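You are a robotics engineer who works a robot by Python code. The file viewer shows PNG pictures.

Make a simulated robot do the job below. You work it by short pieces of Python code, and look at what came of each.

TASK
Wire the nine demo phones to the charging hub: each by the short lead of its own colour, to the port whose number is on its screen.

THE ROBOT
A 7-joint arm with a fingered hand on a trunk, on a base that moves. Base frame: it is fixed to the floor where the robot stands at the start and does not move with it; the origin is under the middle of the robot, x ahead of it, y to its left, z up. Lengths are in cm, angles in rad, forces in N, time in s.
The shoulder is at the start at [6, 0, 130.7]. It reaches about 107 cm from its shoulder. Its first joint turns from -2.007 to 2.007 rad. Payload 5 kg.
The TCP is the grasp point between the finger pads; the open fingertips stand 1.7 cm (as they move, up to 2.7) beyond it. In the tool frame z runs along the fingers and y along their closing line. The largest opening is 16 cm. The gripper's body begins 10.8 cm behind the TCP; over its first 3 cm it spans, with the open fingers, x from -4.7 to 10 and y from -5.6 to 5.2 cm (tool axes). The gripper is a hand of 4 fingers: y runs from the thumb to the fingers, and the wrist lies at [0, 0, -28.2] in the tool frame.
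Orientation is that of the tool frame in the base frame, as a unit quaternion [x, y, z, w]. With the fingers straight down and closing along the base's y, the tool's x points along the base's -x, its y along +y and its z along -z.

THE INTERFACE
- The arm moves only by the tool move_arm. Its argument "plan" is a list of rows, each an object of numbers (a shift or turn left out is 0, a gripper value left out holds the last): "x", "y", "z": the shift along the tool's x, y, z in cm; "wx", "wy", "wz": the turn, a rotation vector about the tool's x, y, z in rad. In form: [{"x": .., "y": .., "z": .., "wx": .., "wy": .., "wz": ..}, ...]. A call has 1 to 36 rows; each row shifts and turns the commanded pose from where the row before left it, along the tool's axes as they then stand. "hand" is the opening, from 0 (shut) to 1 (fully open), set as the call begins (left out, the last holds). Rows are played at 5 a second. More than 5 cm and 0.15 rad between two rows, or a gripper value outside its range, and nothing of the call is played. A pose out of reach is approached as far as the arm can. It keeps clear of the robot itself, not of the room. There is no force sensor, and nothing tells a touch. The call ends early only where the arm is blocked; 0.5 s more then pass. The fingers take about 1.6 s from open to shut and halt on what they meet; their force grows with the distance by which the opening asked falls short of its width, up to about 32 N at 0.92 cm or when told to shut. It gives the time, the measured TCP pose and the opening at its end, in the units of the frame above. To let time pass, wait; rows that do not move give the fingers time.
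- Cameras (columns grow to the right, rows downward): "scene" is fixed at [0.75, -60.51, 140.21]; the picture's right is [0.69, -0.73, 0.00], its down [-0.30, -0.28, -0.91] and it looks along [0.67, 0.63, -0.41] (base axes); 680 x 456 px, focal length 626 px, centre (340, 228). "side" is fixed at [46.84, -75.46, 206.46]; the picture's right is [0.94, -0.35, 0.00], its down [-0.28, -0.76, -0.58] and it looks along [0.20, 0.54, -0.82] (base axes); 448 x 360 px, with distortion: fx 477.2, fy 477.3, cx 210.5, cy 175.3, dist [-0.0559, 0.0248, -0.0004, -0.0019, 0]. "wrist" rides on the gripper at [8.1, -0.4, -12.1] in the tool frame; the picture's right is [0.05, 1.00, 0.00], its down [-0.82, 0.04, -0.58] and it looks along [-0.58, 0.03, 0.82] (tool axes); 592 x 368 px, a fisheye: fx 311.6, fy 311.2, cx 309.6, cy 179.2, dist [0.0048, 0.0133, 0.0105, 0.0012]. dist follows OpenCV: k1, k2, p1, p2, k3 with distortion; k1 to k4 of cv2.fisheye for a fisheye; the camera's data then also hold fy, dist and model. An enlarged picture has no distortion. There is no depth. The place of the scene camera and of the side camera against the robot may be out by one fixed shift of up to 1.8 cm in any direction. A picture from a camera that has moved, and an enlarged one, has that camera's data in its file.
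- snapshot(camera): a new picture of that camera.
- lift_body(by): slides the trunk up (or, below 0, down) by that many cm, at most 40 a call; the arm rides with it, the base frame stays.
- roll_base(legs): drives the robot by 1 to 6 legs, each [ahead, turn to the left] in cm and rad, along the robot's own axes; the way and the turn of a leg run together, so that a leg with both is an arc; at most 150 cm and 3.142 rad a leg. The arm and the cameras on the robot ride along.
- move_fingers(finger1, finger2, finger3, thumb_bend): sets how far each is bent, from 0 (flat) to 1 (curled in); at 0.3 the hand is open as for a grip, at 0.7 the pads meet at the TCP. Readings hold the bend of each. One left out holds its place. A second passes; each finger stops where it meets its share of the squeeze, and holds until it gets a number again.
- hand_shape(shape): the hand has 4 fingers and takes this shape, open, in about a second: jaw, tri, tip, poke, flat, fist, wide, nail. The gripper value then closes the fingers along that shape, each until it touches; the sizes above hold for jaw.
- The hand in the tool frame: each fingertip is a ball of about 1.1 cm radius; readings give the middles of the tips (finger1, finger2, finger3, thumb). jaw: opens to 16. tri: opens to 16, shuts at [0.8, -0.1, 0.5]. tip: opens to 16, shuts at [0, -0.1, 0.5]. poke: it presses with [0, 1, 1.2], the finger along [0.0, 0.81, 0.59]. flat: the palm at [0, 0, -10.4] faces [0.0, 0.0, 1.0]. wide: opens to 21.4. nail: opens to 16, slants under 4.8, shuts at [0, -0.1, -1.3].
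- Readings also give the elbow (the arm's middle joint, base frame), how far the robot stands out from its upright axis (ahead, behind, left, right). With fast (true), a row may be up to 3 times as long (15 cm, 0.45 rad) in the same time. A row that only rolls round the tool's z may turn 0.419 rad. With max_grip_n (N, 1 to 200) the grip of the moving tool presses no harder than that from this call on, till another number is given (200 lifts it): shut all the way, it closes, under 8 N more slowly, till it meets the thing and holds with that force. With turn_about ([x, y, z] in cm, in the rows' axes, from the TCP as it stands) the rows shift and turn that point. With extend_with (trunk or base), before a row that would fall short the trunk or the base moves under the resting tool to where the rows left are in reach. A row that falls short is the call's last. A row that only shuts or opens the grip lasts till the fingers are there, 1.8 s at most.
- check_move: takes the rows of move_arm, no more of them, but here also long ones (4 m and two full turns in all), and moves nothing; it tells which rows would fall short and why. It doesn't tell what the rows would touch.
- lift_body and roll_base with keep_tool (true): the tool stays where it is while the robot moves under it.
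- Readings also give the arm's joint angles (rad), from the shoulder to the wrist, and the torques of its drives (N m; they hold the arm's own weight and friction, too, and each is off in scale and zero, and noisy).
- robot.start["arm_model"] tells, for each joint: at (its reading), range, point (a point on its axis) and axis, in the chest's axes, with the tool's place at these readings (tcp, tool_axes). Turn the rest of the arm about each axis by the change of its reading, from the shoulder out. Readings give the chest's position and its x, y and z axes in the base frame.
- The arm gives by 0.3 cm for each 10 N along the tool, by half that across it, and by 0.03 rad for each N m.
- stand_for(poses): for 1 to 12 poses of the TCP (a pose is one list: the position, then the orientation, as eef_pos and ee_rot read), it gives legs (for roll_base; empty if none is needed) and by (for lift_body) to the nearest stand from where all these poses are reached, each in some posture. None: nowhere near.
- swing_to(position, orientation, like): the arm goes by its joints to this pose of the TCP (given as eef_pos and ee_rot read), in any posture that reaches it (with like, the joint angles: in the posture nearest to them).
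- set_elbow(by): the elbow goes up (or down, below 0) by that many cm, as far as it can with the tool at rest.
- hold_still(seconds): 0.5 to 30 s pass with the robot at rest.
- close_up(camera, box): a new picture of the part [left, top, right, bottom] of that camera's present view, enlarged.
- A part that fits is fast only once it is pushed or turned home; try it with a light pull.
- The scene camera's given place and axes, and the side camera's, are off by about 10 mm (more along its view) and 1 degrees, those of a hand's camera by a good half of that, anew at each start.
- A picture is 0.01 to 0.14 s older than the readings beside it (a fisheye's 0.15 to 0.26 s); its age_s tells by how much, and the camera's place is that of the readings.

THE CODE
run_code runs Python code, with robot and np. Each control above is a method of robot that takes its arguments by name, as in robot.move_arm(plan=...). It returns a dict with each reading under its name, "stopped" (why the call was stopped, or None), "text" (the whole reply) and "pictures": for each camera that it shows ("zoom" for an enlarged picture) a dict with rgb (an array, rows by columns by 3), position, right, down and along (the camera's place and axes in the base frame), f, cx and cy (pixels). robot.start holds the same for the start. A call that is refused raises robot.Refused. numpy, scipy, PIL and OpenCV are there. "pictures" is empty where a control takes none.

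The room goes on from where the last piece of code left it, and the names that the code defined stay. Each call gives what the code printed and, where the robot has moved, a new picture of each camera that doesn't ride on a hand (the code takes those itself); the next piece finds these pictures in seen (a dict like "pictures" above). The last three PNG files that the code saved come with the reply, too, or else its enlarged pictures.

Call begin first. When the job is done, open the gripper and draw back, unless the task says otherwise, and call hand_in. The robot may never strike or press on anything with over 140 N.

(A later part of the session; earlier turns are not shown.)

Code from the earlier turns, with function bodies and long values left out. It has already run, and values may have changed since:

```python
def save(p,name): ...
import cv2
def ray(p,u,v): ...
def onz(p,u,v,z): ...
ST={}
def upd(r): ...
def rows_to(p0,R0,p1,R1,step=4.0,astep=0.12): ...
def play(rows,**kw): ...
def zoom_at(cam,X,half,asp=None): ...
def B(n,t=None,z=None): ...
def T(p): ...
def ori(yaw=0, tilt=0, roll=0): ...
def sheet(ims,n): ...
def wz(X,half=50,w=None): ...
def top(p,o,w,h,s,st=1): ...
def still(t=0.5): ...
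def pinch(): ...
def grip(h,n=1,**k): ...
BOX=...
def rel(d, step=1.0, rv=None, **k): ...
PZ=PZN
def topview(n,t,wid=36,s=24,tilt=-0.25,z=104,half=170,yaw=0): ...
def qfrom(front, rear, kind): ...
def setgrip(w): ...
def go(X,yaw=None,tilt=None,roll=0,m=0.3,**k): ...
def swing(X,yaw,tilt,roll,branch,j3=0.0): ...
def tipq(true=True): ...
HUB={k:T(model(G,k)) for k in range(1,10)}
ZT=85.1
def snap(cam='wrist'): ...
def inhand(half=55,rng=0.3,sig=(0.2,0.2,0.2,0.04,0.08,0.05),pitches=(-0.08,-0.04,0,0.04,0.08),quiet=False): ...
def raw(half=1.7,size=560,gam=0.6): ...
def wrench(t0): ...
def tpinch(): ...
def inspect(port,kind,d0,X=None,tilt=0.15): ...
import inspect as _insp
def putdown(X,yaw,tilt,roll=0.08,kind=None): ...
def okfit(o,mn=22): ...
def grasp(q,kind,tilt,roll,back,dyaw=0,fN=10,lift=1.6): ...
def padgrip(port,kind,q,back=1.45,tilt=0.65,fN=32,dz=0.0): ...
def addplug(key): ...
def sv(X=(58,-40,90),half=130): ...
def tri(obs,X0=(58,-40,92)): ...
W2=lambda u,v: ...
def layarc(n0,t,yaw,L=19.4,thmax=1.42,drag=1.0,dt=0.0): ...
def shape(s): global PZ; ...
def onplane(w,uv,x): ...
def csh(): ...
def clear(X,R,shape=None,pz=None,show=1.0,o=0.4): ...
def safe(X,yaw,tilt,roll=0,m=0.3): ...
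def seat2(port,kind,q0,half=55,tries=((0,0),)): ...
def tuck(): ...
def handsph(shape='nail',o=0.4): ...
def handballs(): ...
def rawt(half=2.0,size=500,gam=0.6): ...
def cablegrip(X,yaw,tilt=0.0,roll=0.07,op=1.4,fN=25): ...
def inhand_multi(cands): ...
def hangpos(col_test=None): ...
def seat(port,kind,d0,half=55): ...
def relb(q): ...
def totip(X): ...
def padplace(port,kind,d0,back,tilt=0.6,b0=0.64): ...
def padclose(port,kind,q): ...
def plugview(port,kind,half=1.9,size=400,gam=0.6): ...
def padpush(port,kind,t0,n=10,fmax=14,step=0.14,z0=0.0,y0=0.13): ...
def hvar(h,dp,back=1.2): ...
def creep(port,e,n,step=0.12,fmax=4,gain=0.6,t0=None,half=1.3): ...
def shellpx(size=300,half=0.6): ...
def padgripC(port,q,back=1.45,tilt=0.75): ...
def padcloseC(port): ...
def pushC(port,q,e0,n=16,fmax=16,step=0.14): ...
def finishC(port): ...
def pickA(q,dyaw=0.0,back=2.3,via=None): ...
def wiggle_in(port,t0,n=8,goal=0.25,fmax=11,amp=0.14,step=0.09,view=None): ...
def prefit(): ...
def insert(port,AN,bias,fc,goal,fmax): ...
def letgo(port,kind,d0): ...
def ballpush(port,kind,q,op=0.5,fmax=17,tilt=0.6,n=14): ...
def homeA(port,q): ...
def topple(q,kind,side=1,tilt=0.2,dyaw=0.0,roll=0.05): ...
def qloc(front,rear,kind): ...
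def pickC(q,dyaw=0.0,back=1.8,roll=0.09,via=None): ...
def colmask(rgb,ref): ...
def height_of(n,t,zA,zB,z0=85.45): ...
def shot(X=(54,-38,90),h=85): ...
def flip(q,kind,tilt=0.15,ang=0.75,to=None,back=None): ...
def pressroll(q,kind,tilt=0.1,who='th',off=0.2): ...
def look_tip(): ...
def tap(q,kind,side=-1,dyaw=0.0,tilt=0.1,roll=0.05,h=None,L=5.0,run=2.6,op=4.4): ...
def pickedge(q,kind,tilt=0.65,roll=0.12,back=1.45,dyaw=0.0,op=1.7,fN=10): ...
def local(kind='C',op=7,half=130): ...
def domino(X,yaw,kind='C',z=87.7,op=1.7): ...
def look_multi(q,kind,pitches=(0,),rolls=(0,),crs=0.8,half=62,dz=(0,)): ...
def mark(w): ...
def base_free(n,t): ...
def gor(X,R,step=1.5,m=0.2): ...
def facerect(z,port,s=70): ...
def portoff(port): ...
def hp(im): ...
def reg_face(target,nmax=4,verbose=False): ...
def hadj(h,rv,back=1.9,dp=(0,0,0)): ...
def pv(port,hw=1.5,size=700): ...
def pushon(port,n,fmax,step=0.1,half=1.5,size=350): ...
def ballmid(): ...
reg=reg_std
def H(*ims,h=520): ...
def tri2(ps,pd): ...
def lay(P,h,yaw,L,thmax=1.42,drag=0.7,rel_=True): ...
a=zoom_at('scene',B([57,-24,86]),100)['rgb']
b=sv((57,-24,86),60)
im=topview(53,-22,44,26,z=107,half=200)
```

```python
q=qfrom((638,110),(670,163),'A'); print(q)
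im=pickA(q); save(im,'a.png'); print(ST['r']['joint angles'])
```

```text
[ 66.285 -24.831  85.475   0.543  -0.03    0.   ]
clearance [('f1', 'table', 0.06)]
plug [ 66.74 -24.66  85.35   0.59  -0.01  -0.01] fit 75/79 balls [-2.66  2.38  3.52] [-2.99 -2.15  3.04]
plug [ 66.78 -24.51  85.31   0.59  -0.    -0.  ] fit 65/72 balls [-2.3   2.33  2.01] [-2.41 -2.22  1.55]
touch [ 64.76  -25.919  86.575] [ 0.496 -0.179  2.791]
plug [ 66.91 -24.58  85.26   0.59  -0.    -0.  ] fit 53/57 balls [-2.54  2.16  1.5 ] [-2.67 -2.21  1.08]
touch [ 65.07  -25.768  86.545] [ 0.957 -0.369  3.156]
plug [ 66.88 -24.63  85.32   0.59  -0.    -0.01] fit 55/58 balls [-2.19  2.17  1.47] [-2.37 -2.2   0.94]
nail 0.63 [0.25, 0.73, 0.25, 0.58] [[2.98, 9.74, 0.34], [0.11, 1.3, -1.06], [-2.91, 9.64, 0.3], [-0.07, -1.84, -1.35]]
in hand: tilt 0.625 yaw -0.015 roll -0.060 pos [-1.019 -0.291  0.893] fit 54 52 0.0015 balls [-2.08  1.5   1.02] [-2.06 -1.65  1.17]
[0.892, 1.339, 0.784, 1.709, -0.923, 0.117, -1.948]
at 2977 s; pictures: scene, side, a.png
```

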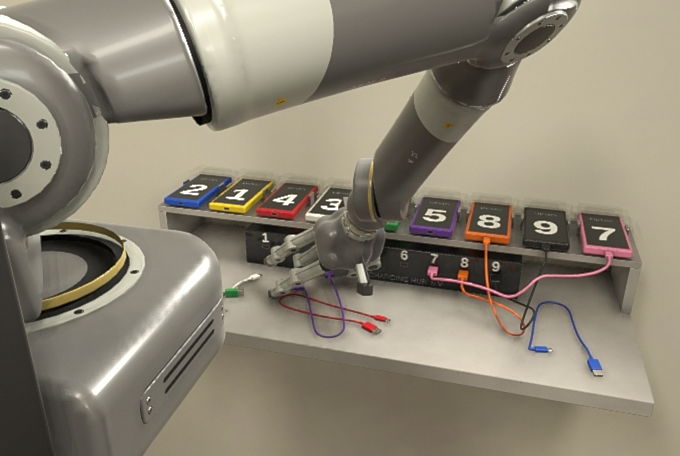

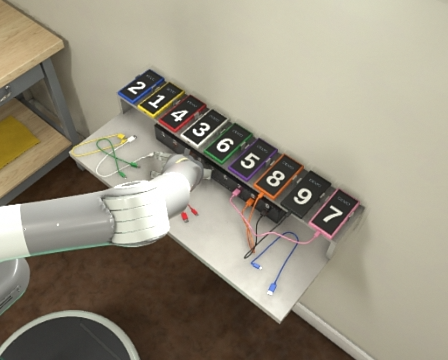

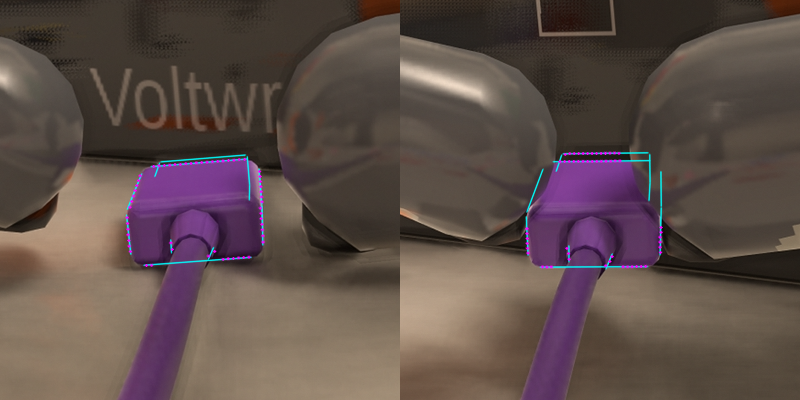

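```python
port=HUB[5]; go([63,-27,89.5],0.45,0.63,0.08,step=1,m=None); go([62.5,-32.9,89.8],0,0.63,0.06,step=1.5); still(); print(ST['r']['joint angles'],T(np.array(ST['r']['elbow'])))
upd(robot.set_elbow(by=30)); print(ST['r']['joint angles']); q,o=inhand(); save(H(o['im'],sv((57,-28,86),60),h=400),'a.png')
```

```text
[0.4, 0.976, 0.176, 1.958, -0.098, -0.454, -1.534] [ 33.142 -35.793 148.64 ]
[0.4, 0.976, 0.176, 1.958, -0.098, -0.454, -1.534]
in hand: tilt 0.605 yaw -0.015 roll -0.052 pos [-1.014 -0.285  0.919] fit 57 55 0.0011 balls [-2.07  1.5   1.07] [-2.04 -1.65  1.25]
at 2981 s; pictures: scene, side, a.png
```

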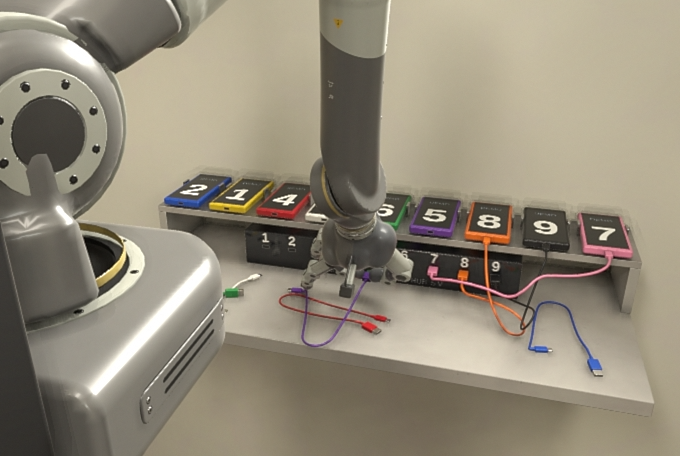

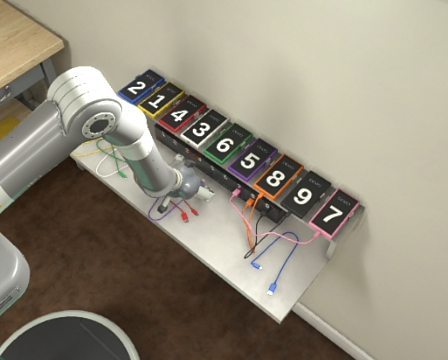

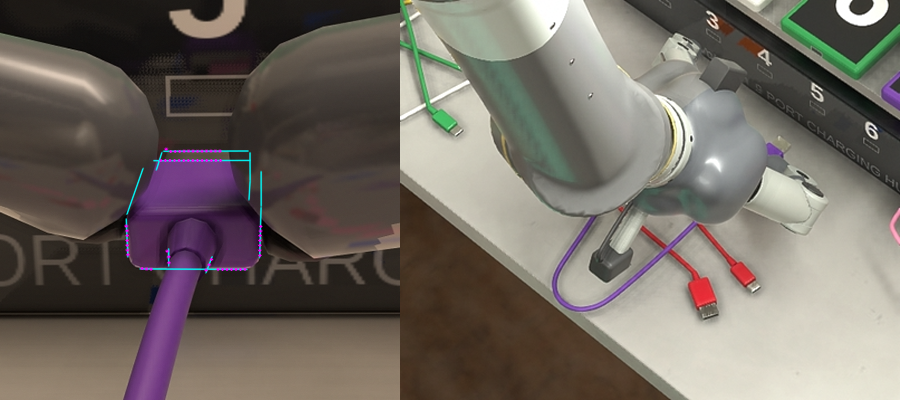

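```python
a=prefit(); ims=insert(port,(0.03,0,0.02),0.0,5.0,0.42,10); save(sheet([cv2.resize(a,(280,280))]+ims,5),'a.png')
```

```text
fingers 13.22 [0.01, 0.73, 0.01, 0.58] [[3.0, 12.58, -1.63], [0.11, 1.3, -1.06], [-2.95, 12.51, -1.62], [0.08, -1.8, -1.29]]
in hand: tilt 0.605 yaw -0.008 roll -0.050 pos [-1.006 -0.257  0.95 ] fit 51 51 0.0021 balls [-2.08  1.49  1.09] [-2.16 -1.62  1.14]
[0.038 0.606 0.07 ] [('f3', 'hub', 0.05), ('f3', 'shelf', 0.22)]
tip [-2.49 -0.2  -0.18] ang [ 0.02 -0.    0.02] | out 1.55 tilt 0.605 fit 0/0 reg 4 0.001
hand [0.038 0.606 0.07 ] [('f3', 'hub', 0.99)]
tip [-0.8   0.06 -0.01] ang [0.03 0.   0.02] | out 1.55 tilt 0.605 fit 0/0 reg 4 0.007
tip [-0.36  0.06 -0.01] ang [ 0.03 -0.    0.02] | out 1.55 tilt 0.605 fit 0/0 reg 4 0.004
F [ 0.8  0.4 -0.4] Mz -0.07 tip [-0.26  0.08 -0.05] reg 4 0.006
F [ 0.7 -0.7 -0.8] Mz 0.08 tip [-0.15 -0.    0.05] reg 4 0.003
F [-2.7  0.8 -0.1] Mz -0.05 tip [-0.11  0.01 -0.04] reg 4 0.004
F [-4.2  0.9  0.2] Mz -0.20 tip [-0.09  0.02 -0.04] reg 4 0.004
F [-3.8 -0.1 -0.3] Mz 0.32 tip [ 0.04  0.03 -0.03] reg 4 0.005
F [-5.4 -0.4 -1.5] Mz 0.23 tip [0.09 0.03 0.  ] reg 4 0.004
[-5.7  0.1 -0.3] Mz 0.18 [0.11 0.02 0.  ]
[-6.  -0.2  0.2] Mz 0.58 [ 0.24 -0.    0.  ]
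at 2996 s; pictures: scene, side, a.png
```

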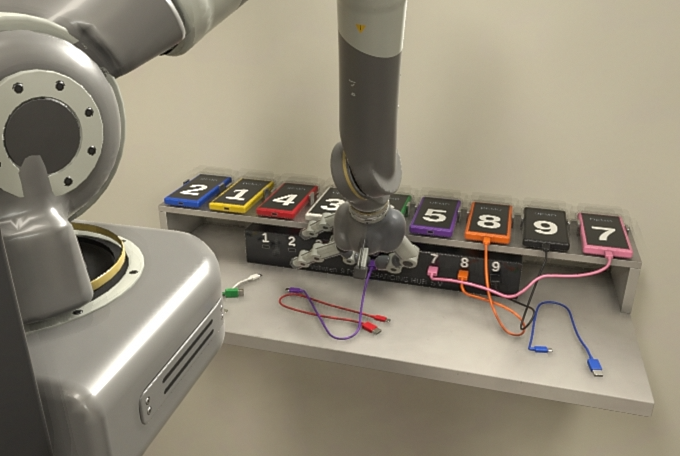

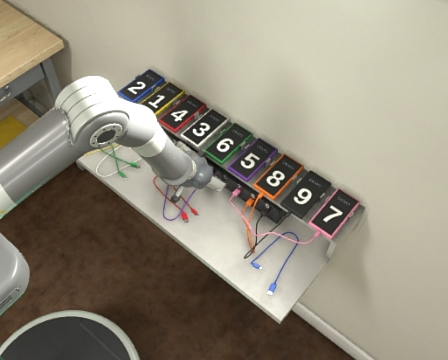

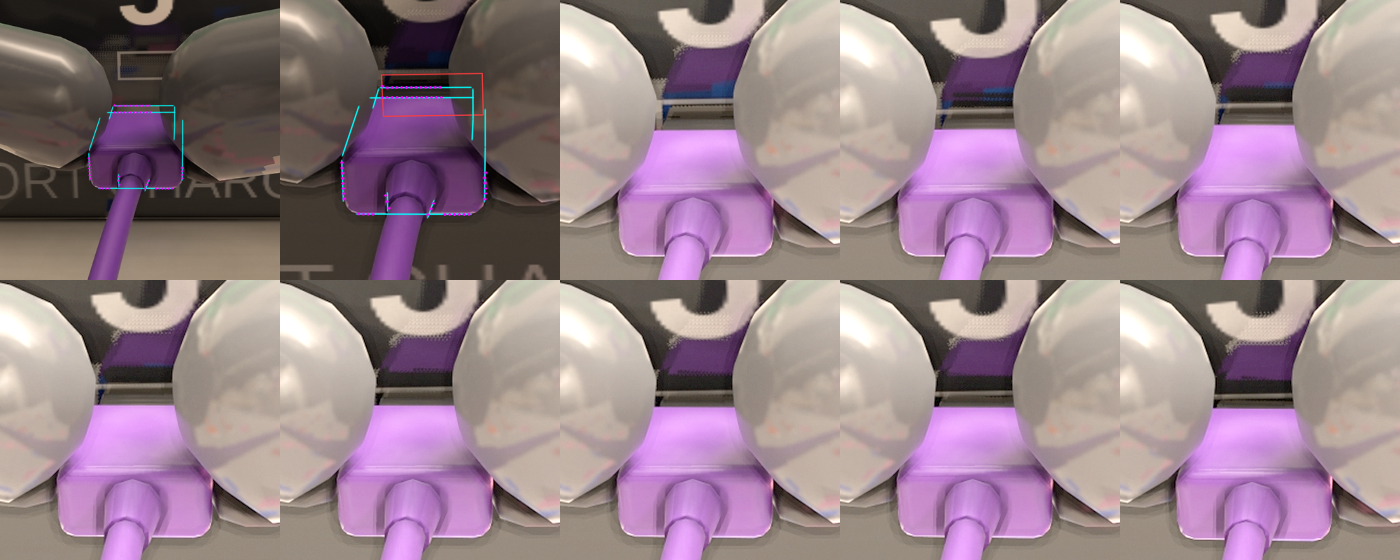

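```python
def wig(port,n=4,goal=0.5,fmax=10,amp=0.12,step=0.1):
    t0=ST['t0']; ims=[]; s=1; rel([0,-amp/2,0]); f=wrench(t0)
    for i in range(n):
        rel([step if f[0]>-fmax else 0,s*amp,np.clip(f[2]/60,-.03,.03)]); s=-s; still(); f=wrench(t0); reg(port); e=tipq()[0]-port; print(f[:3].round(1),'Mz %.2f'%f[5],e.round(2)); ims.append(raw(half=1.5,size=280))
        if e[0]>goal: break
    rel([0,s*amp/2,0]); still(); return ims
ims=wig(port,4,0.5,10); q,o=seat(port,'A',0.4); print(relb(q)); save(sheet(ims+[cv2.resize(o['im'],(280,280))],5),'a.png')
```

```text
[-6.1 -1.4 -1.1] Mz 0.69 [ 0.19 -0.    0.01]
[-3.6  2.7 -0.3] Mz -0.18 [ 0.53 -0.01 -0.08]
gap to face 0.59 (in 0.31) ang [0.02 0.09 0.01] fit 42/45
[array([-1.65,  1.43,  1.14]), array([-1.72, -1.8 ,  1.33])]
at 3000 s; pictures: scene, side, a.png
```

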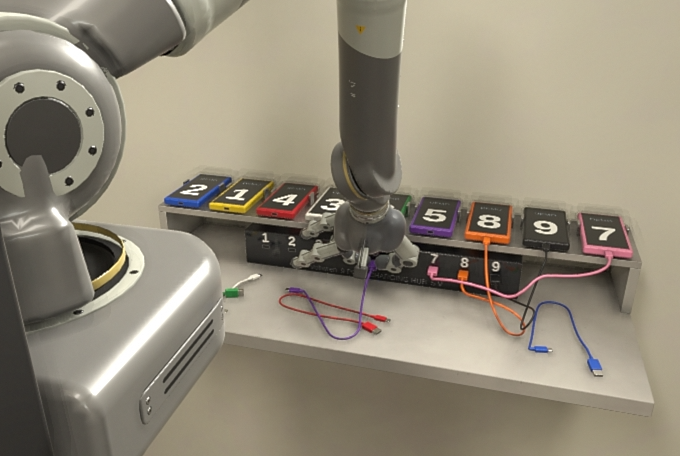

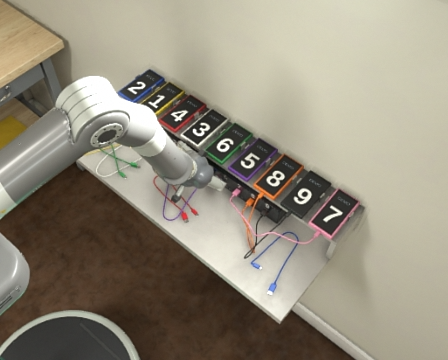

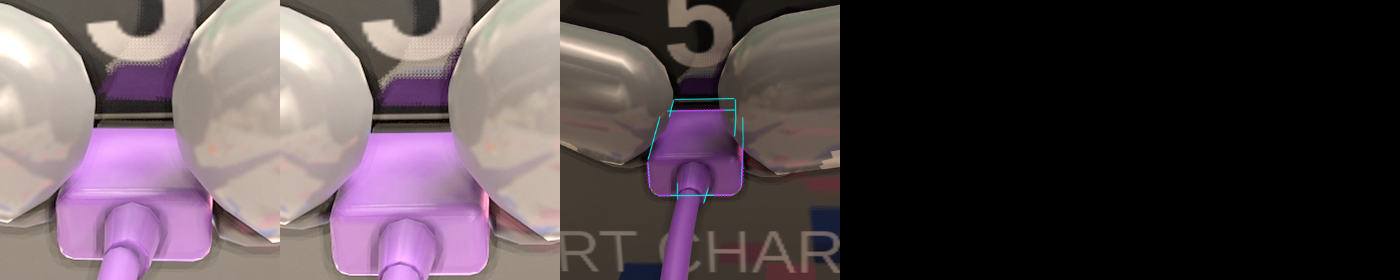

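```python
rel([0,0,0.12]); still(); q,o=letgo(port,'A',0.33); save(o['im'],'a.png'); okfit(o)
if q[0]+0.9-port[0]>0.15 and abs(q[4])<0.25:
    im=homeA(port,q); save(im,'b.png')
```

```text
unloaded [-1.1  1.6 -1.5  0.1  0.1  0.1]
gap to face 0.59 (in 0.31) ang [ 0.01  0.08 -0.  ] fit 70/70
tip 15.99 [0.01, 0.3, 0.01, 0.3] [[2.98, 12.52, -1.43], [0.01, 8.91, 0.67], [-2.92, 12.54, -1.47], [0.06, -9.34, 0.44]]
gap to face 0.54 (in 0.36) ang [ 0.01  0.08 -0.01] fit 58/58
[] []
tip 0.39 [0.13, 0.7, 0.15, 0.69] [[2.98, 11.21, -0.45], [-0.03, 1.13, 0.52], [-2.96, 11.05, -0.29], [-0.04, -1.49, 0.43]]
start [-4.01 -0.06 -0.18]
F [ 0.   0.6 -0.6] [-3.82 -0.01 -0.17] 0.001
F [-1.5  0.2 -0.6] [-3.7  -0.08 -0.16] 0.002
F [-2.4 -0.8 -1. ] [-3.62 -0.03 -0.19] 0.001
F [-5.1 -0.1 -0.4] [-3.57 -0.09 -0.26] 0.004
F [-8.  -2.2 -1.9] [-3.53 -0.11 -0.24] 0.002
F [-10.2  -1.2  -0.8] [-3.49 -0.01 -0.2 ] 0.001
F [-12.3  -0.3  -1.3] [-3.42 -0.07 -0.2 ] 0.007
F [-9.6 -0.3  0.5] [-3.08 -0.04 -0.15] 0.009
F [-8.6 -3.1 -1.7] [-3.03 -0.03 -0.12] 0.006
F [-12.1  -0.4  -1.5] [-3.01 -0.02 -0.11] 0.006
F [-15.1  -3.3   0.2] [-2.98 -0.02 -0.02] 0.005
F [-17.8  -1.9  -0.6] [-2.94  0.01 -0.03] 0.006
gap to face 0.02 (in 0.88) ang [-0.    0.02 -0.01] fit 66/66
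at 3041 s; pictures: scene, side, a.png, b.png
```

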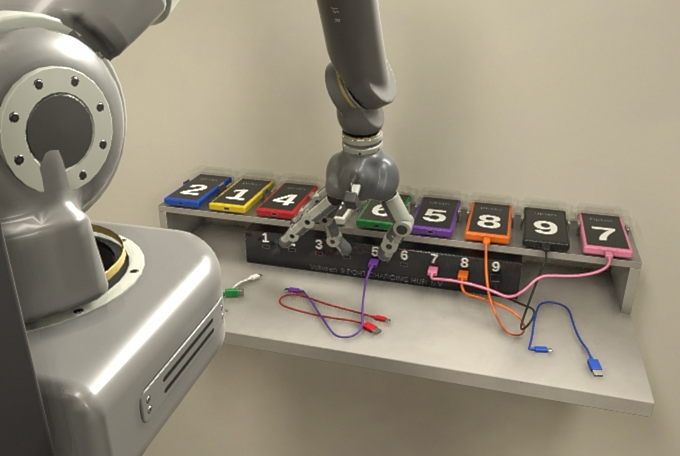

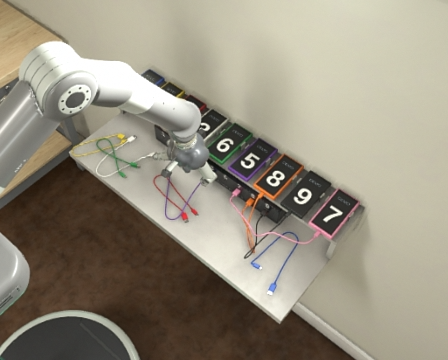

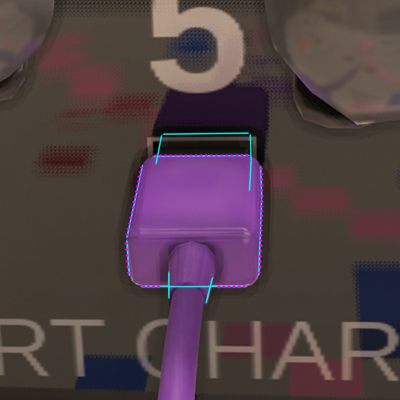

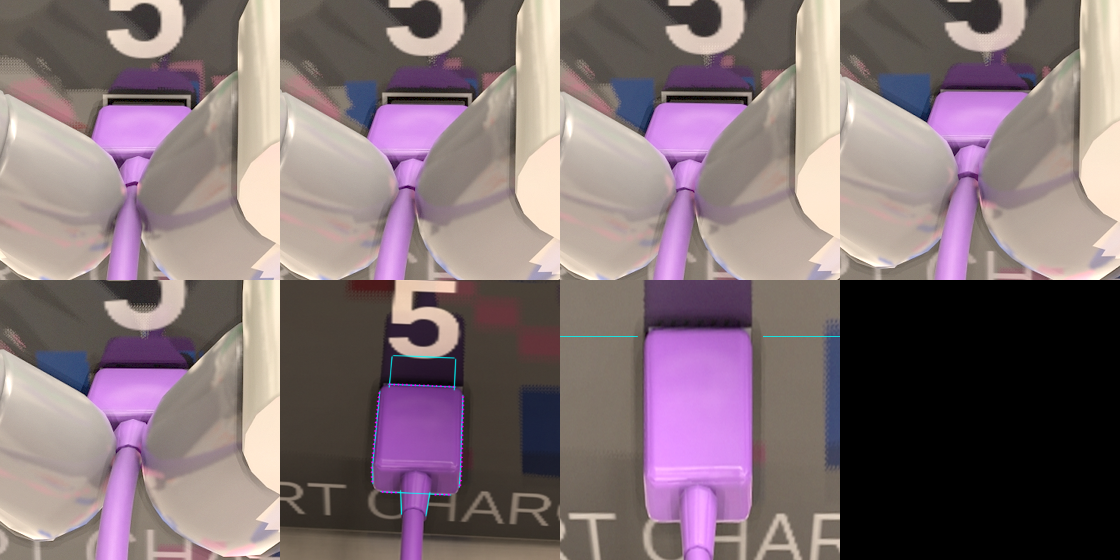

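```python
addplug(5); go([54,-26,106],0,0.15,0); shape('nail'); setgrip(14); im=topview(53,-12,48,26,z=108,half=220); ST['yaw']=0; save(im,'a.png'); print(ST['r']['joint angles'])
```

```text
nail 15.99 [0.01, 0.3, 0.01, 0.29] [[3.0, 12.46, -1.52], [0.05, 8.97, 0.66], [-2.99, 12.49, -1.45], [-0.06, -9.28, 0.36]]
[-0.031, 0.705, 0.204, 1.607, -0.443, 1.278, -1.642]
at 3049 s; pictures: scene, side, a.png
```

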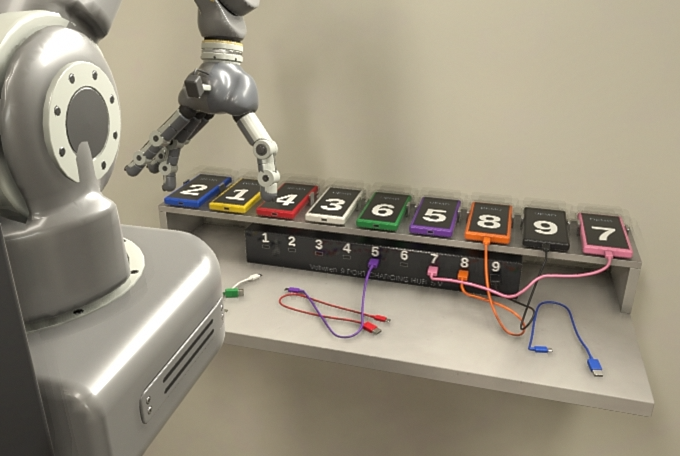

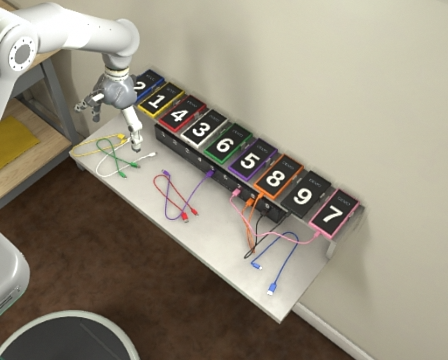

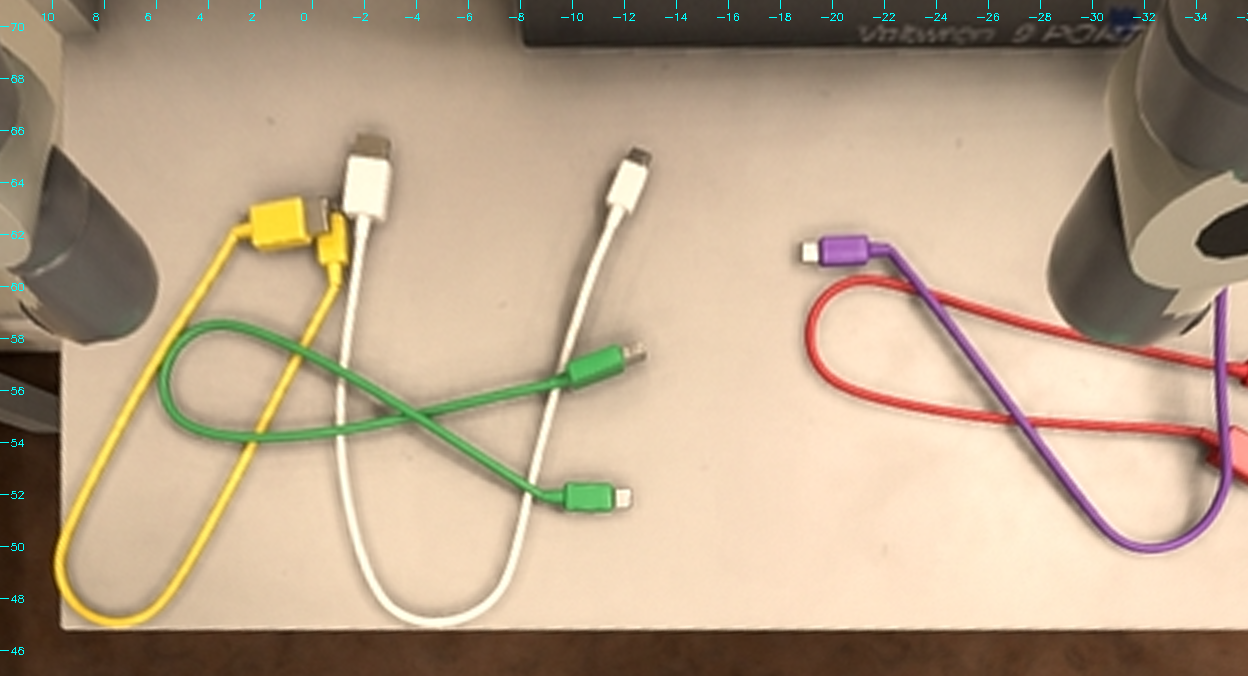

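```python
go([53,0,104],-0.9,0,0.05); setgrip(1.4); go([55,2.8,100],-1.72,0,0.07)
print(clear(np.array([58.4,2.8,86.4]),ori(-1.72,0,0.07),show=1.5,o=0.3), clear(np.array([58.4,2.8,93.2]),ori(-1.72,0,0.07),show=1.5,o=0.3),clear(np.array([58.4,2.8,90]),ori(-1.72,0,0.07),show=1.5,o=0.3))
save(sv((56,0,88),80),'a.png')
```

```text
[('f2', 'table', 0.25), ('th', 'table', -0.04), ('f1', 'shelf', 1.32), ('f1', 'table', 1.19), ('f3', 'table', 1.19)] [('f1', 'shelf', -1.31), ('f1', 'phones', -1.81), ('f1', 'clips', 0.84), ('f3', 'shelf', -1.31), ('f3', 'phones', -1.36)] [('f1', 'shelf', -1.11), ('f1', 'phones', -0.45), ('f3', 'shelf', -0.31), ('f3', 'phones', 0.18)]
at 3057 s; pictures: scene, side, a.png
```

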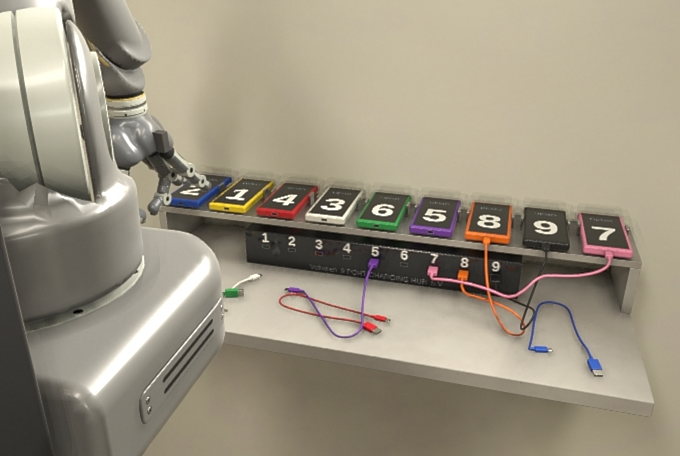

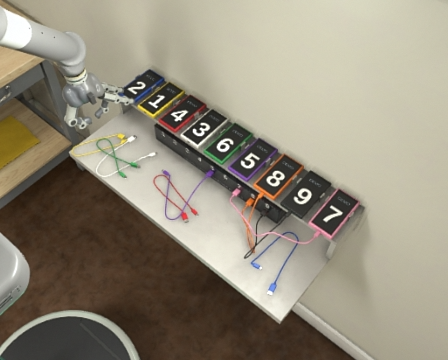

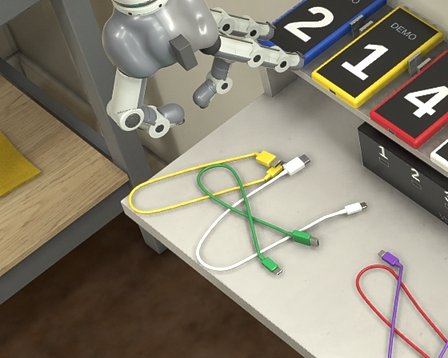

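```python
go([48,-5,112],-0.5,0,0); swing(np.array([46,-8,114.]),0.8,0.0,0.0,-1,j3=-0.5); print(ST['r']['joint angles'])
go([56,2,102],1.42,0,0.07); print(ST['r']['joint angles'])
im=cablegrip((58.4,2.8),1.42,0.0,0.07); save(im,'a.png')
```

```text
like [-0.74  0.38 -0.5   1.99 -2.64 -0.96  1.16]
None
pinch [ 45.984  -7.984 114.07 ] yaw,tilt,roll [ 0.796  0.    -0.003] j [-0.787, 0.391, -0.552, 1.997, -2.611, -0.965, 1.138] t 3065.3
[-0.787, 0.391, -0.552, 1.997, -2.611, -0.965, 1.138]
[-0.606, 0.862, -0.305, 1.499, -2.512, -1.051, 0.618]
[]
touch [58.455  2.957 86.752] [-0.642  0.803  6.06 ]
nail 0.02 [0.17, 0.76, 0.17, 0.86] [[3.03, 10.68, -0.16], [-0.05, 0.6, -1.14], [-3.01, 10.39, 0.16], [0.0, -1.09, -1.52]]
at 3082 s; pictures: scene, side, a.png
```

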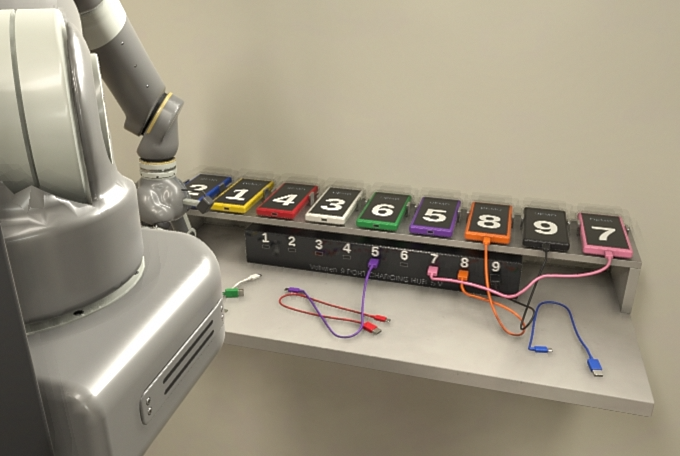

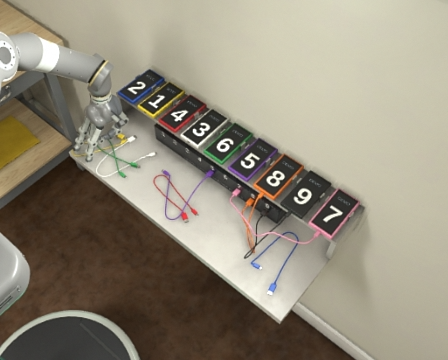

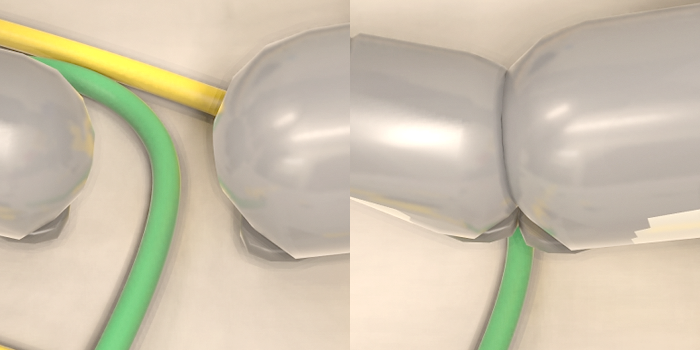

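```python
print(BOX.keys()); print(tri2((11,207),(63,38)))
setgrip(1.4); rel([0,0,4],2); setgrip(6); im=None; go([54,3,93],1.0,0,0.07); im=local(op=8,half=130); save(im,'a.png')
```

```text
dict_keys(['hub', 'shelf', 'sideL', 'sideR', 'phones', 'clips', 'wall', 'table', 'A9', 'Cblack', 'A8', 'Corange', 'A7', 'Cpink', 'A5'])
[81.016 53.849 86.527]
at 3088 s; pictures: scene, side, a.png
```

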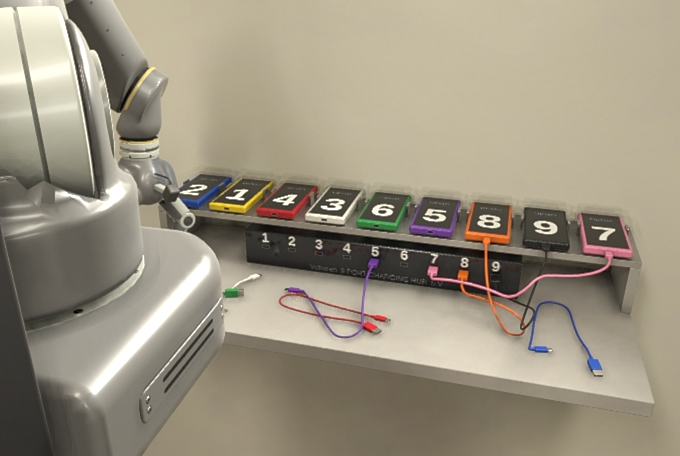

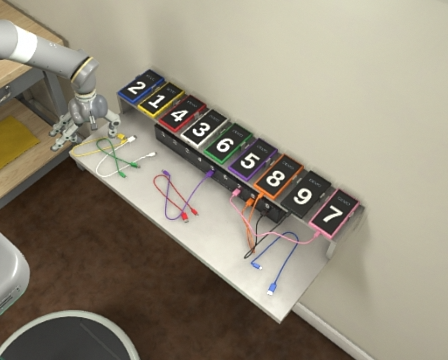

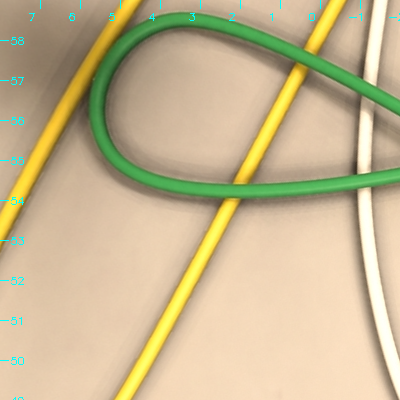

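```python
im=cablegrip((54.75,4.5),1.05,0.0,-0.03); save(im,'a.png')
```

```text
[]
touch [54.706  4.572 86.163] [-0.496  1.145  2.901]
nail 0.0 [0.18, 0.76, 0.16, 0.84] [[3.06, 10.34, 0.12], [0.04, 0.7, -1.29], [-2.96, 10.7, -0.02], [0.02, -1.25, -1.33]]
at 3109 s; pictures: scene, side, a.png
```

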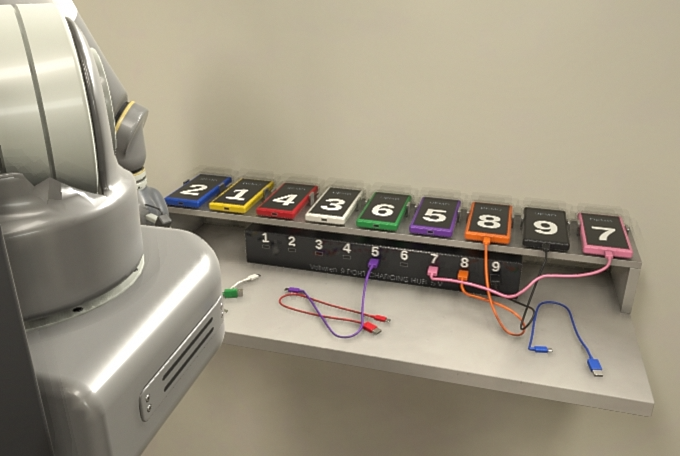

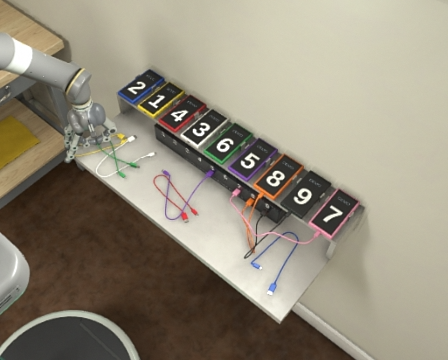

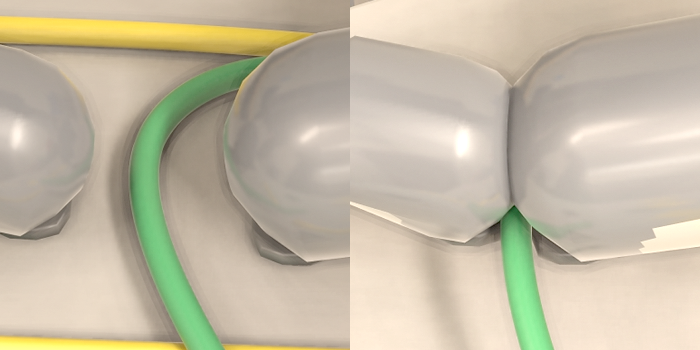

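```python
for X in ([54.7,3,94],[54.7,-1,100],[55,-7,105],[55.5,-11,108],[57,-14,112]): go(X,1.2,0,0,step=1.0)
still(1.5); w=snap(); X=pinch(); z=wz([X[0],X[1],94],70,w)
a=zoom_at('scene',B([57,-14,97]),80)['rgb']; b=sv((57,-14,96),45)
save(H(top(z,[X[0],X[1],93],12,12,40,1),a,b,h=480),'a.png')
```

```text
at 3121 s; pictures: scene, side, a.png
```

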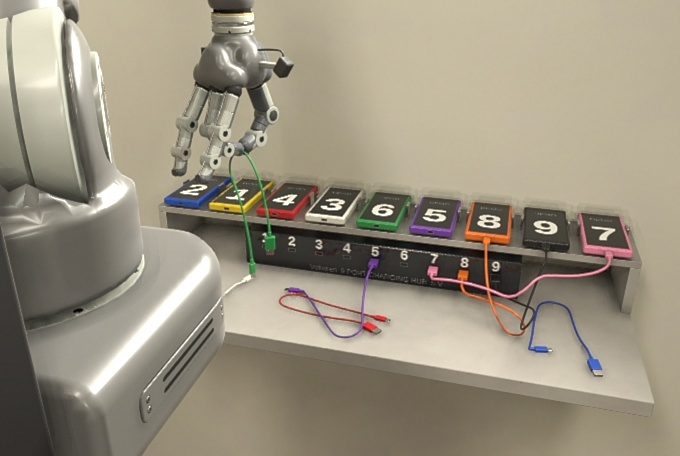

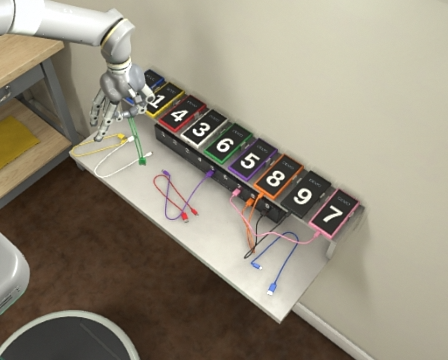

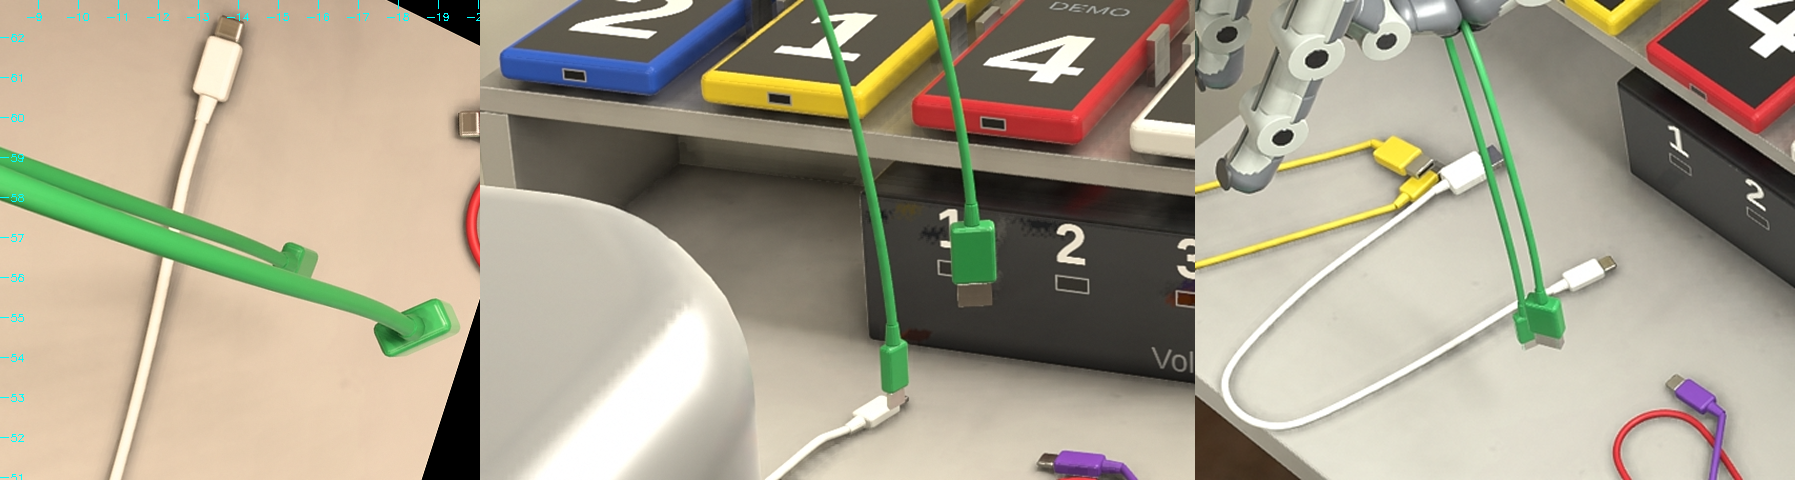

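```python
go([56,-24,112],-0.8,0,0,step=1.2,astep=0.08); go([56.3,-28.5,109],-0.8,0,0,step=1); still(2); w=snap(); X=pinch(); z=wz([X[0],X[1],92],70,w)
a=zoom_at('scene',B([55,-28,92]),70)['rgb']; save(H(top(z,[X[0],X[1],92],14,14,36,1),a,h=500),'a.png'); print(ST['r']['joint angles'])
```

```text
[-0.538, 0.782, -0.881, 1.759, -2.108, -1.124, 2.059]
at 3131 s; pictures: scene, side, a.png
```

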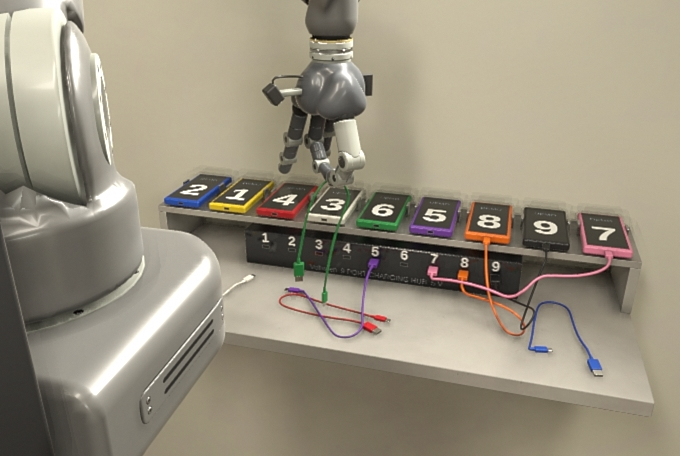

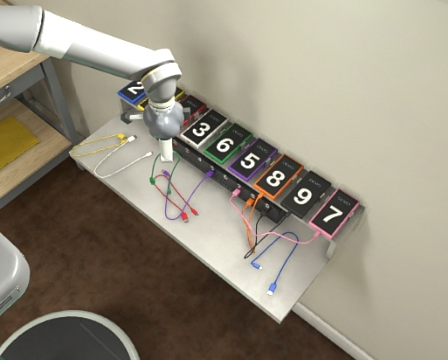

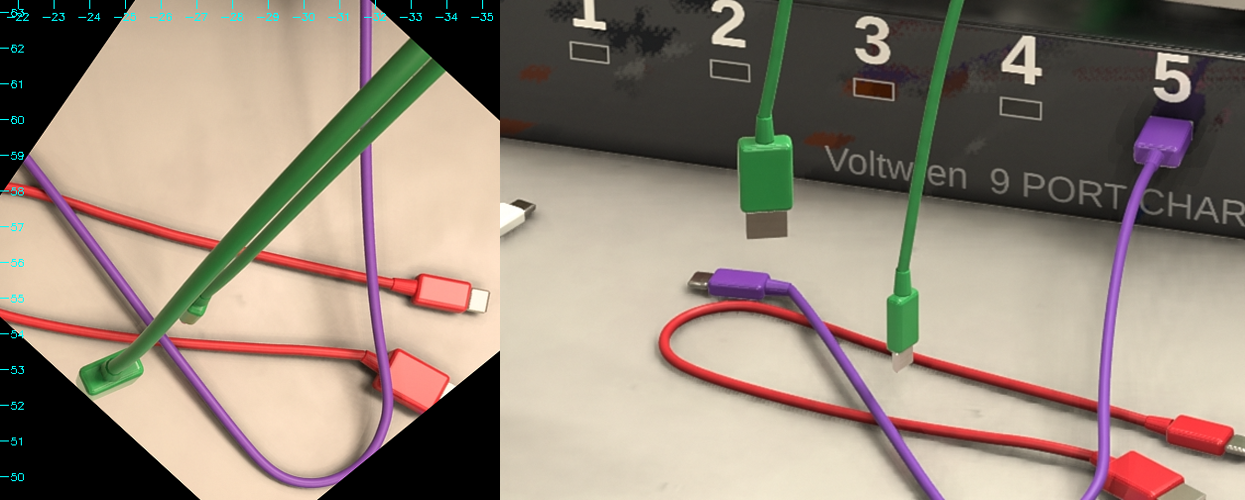

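```python
ims=[]
for dt in (2,6,15):
    still(dt); X=pinch(); z=wz([X[0]-2,X[1]+2,92],50); ims.append(top(z,[X[0]-2.5,X[1]+2.5,92],8,8,50,1))
save(np.hstack(ims),'a.png')
```

```text
at 3154 s; pictures: scene, side, a.png
```

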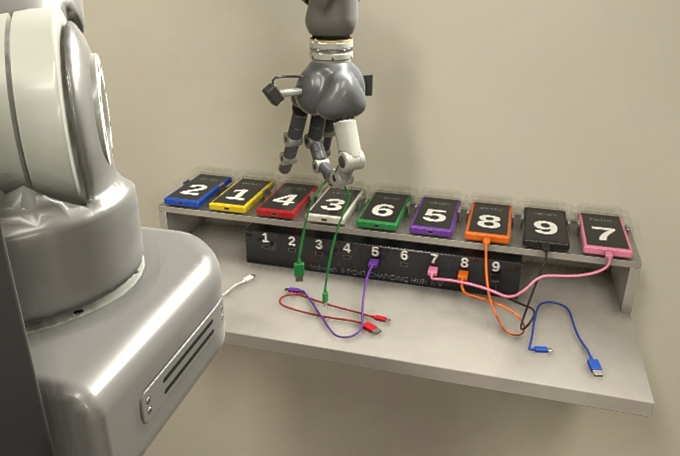

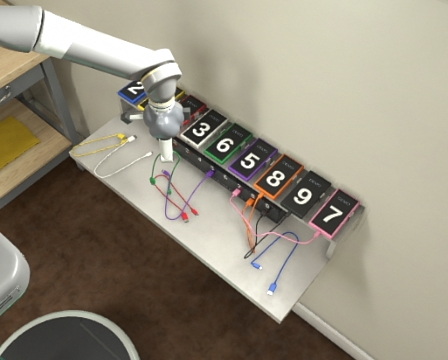

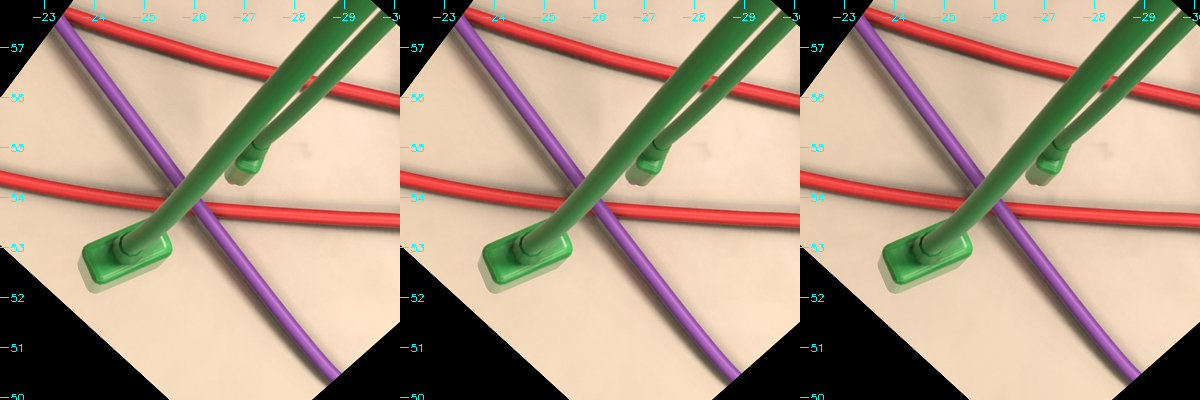

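```python
go([56,-32,112],0.8,0,0,step=1.2,astep=0.1); go([58.2,-35,109],2.4,0,0,step=1,astep=0.1); still(2); X=pinch(); z=wz([X[0]+2,X[1]-2,92],60); a=top(z,[X[0]+2,X[1]-2,92],10,10,45,1)
def path(pts,step=1.0,m=0.3):
    rows=[]; p0,R=ST['p'],ST['R']
    for X in pts:
        c=clear(np.array(X,float),R,show=m)
        if c: raise RuntimeError(str((X,c)))
        p1=B(np.array(X,float))-R@PZ; rows+=rows_to(p0,R,p1,R,step,0.1); p0=p1
    return play(rows)
path([[58.2,-35,106.8],[57.3,-36,105.3],[56,-38,104],[55,-39.3,103]],0.6); still(); b=zoom_at('scene',B([57,-41,90]),80)['rgb']; save(H(a,b,sv((57,-41,88),45),h=450),'a.png')
```

```text
at 3169 s; pictures: scene, side, a.png
```

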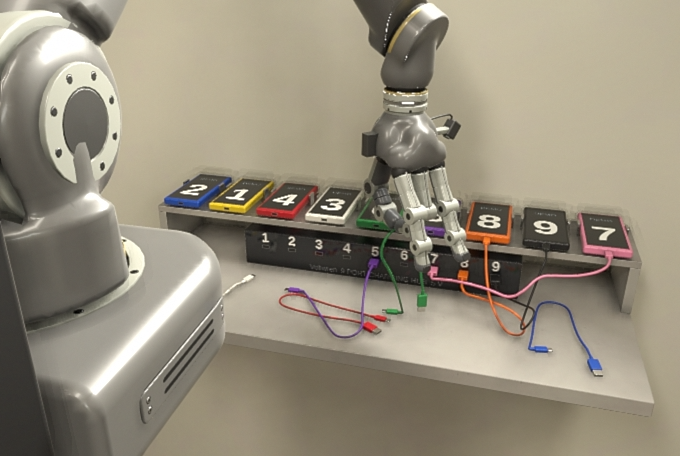

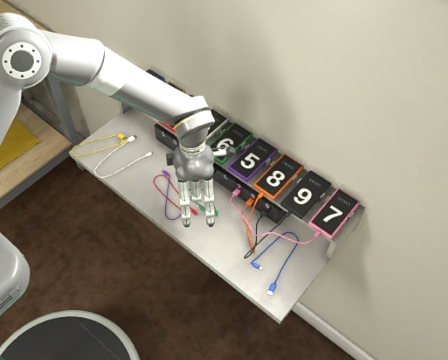

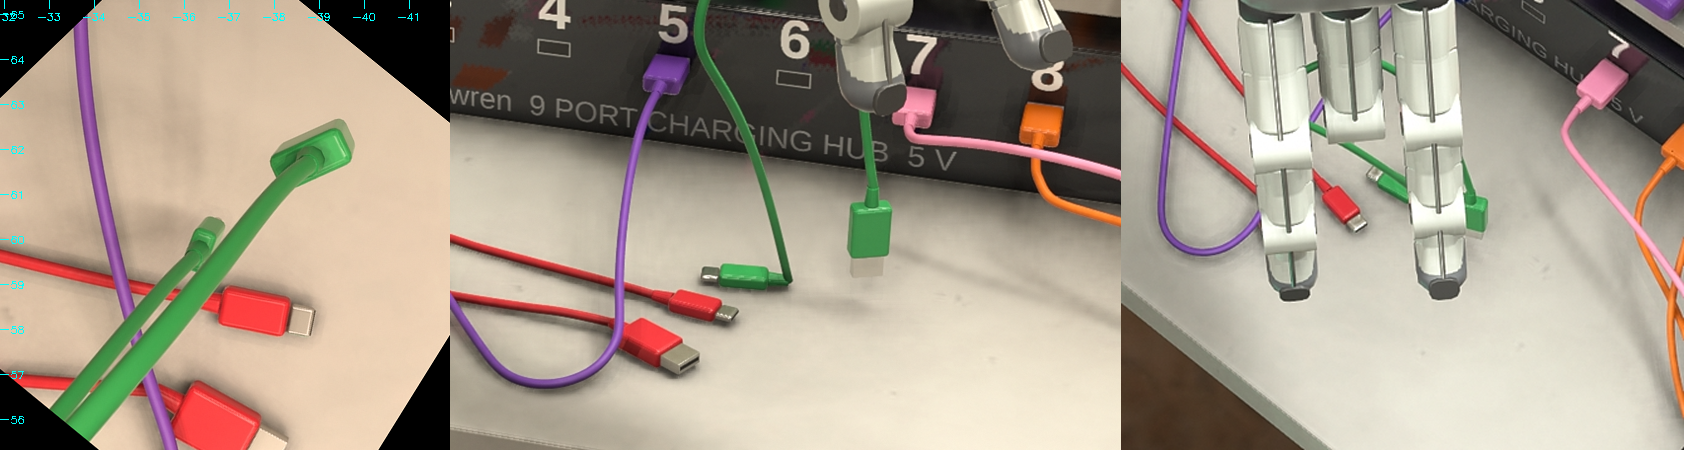

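```python
P0=np.array([55.2,-39.6]); L=16.7; pts=[[55.2,-39.6,102.0]]
for th in np.linspace(0.1,1.42,18):
    h=0.45+0.5*max(0,(th-0.5))/0.92; off=np.array([2.0,-2.3])*th/1.42
    pts.append(np.r_[P0+off-(L*np.sin(th)+0.5*th)*np.array([np.cos(h),np.sin(h)]),ZT+0.1+L*np.cos(th)+0.9*th/1.42])
print(np.array(pts).round(1)[[0,5,10,14,18]]); path(pts,1.2); still(); b=zoom_at('scene',B([54,-47,88]),90)['rgb']; save(H(b,sv((54,-47,88),55),h=500),'a.png')
```

```text
[[ 55.2 -39.6 102. ]
 [ 49.6 -43.3 100.8]
 [ 46.2 -48.   97.4]
 [ 45.8 -52.3  93.3]
 [ 47.2 -55.9  88.6]]
at 3178 s; pictures: scene, side, a.png
```

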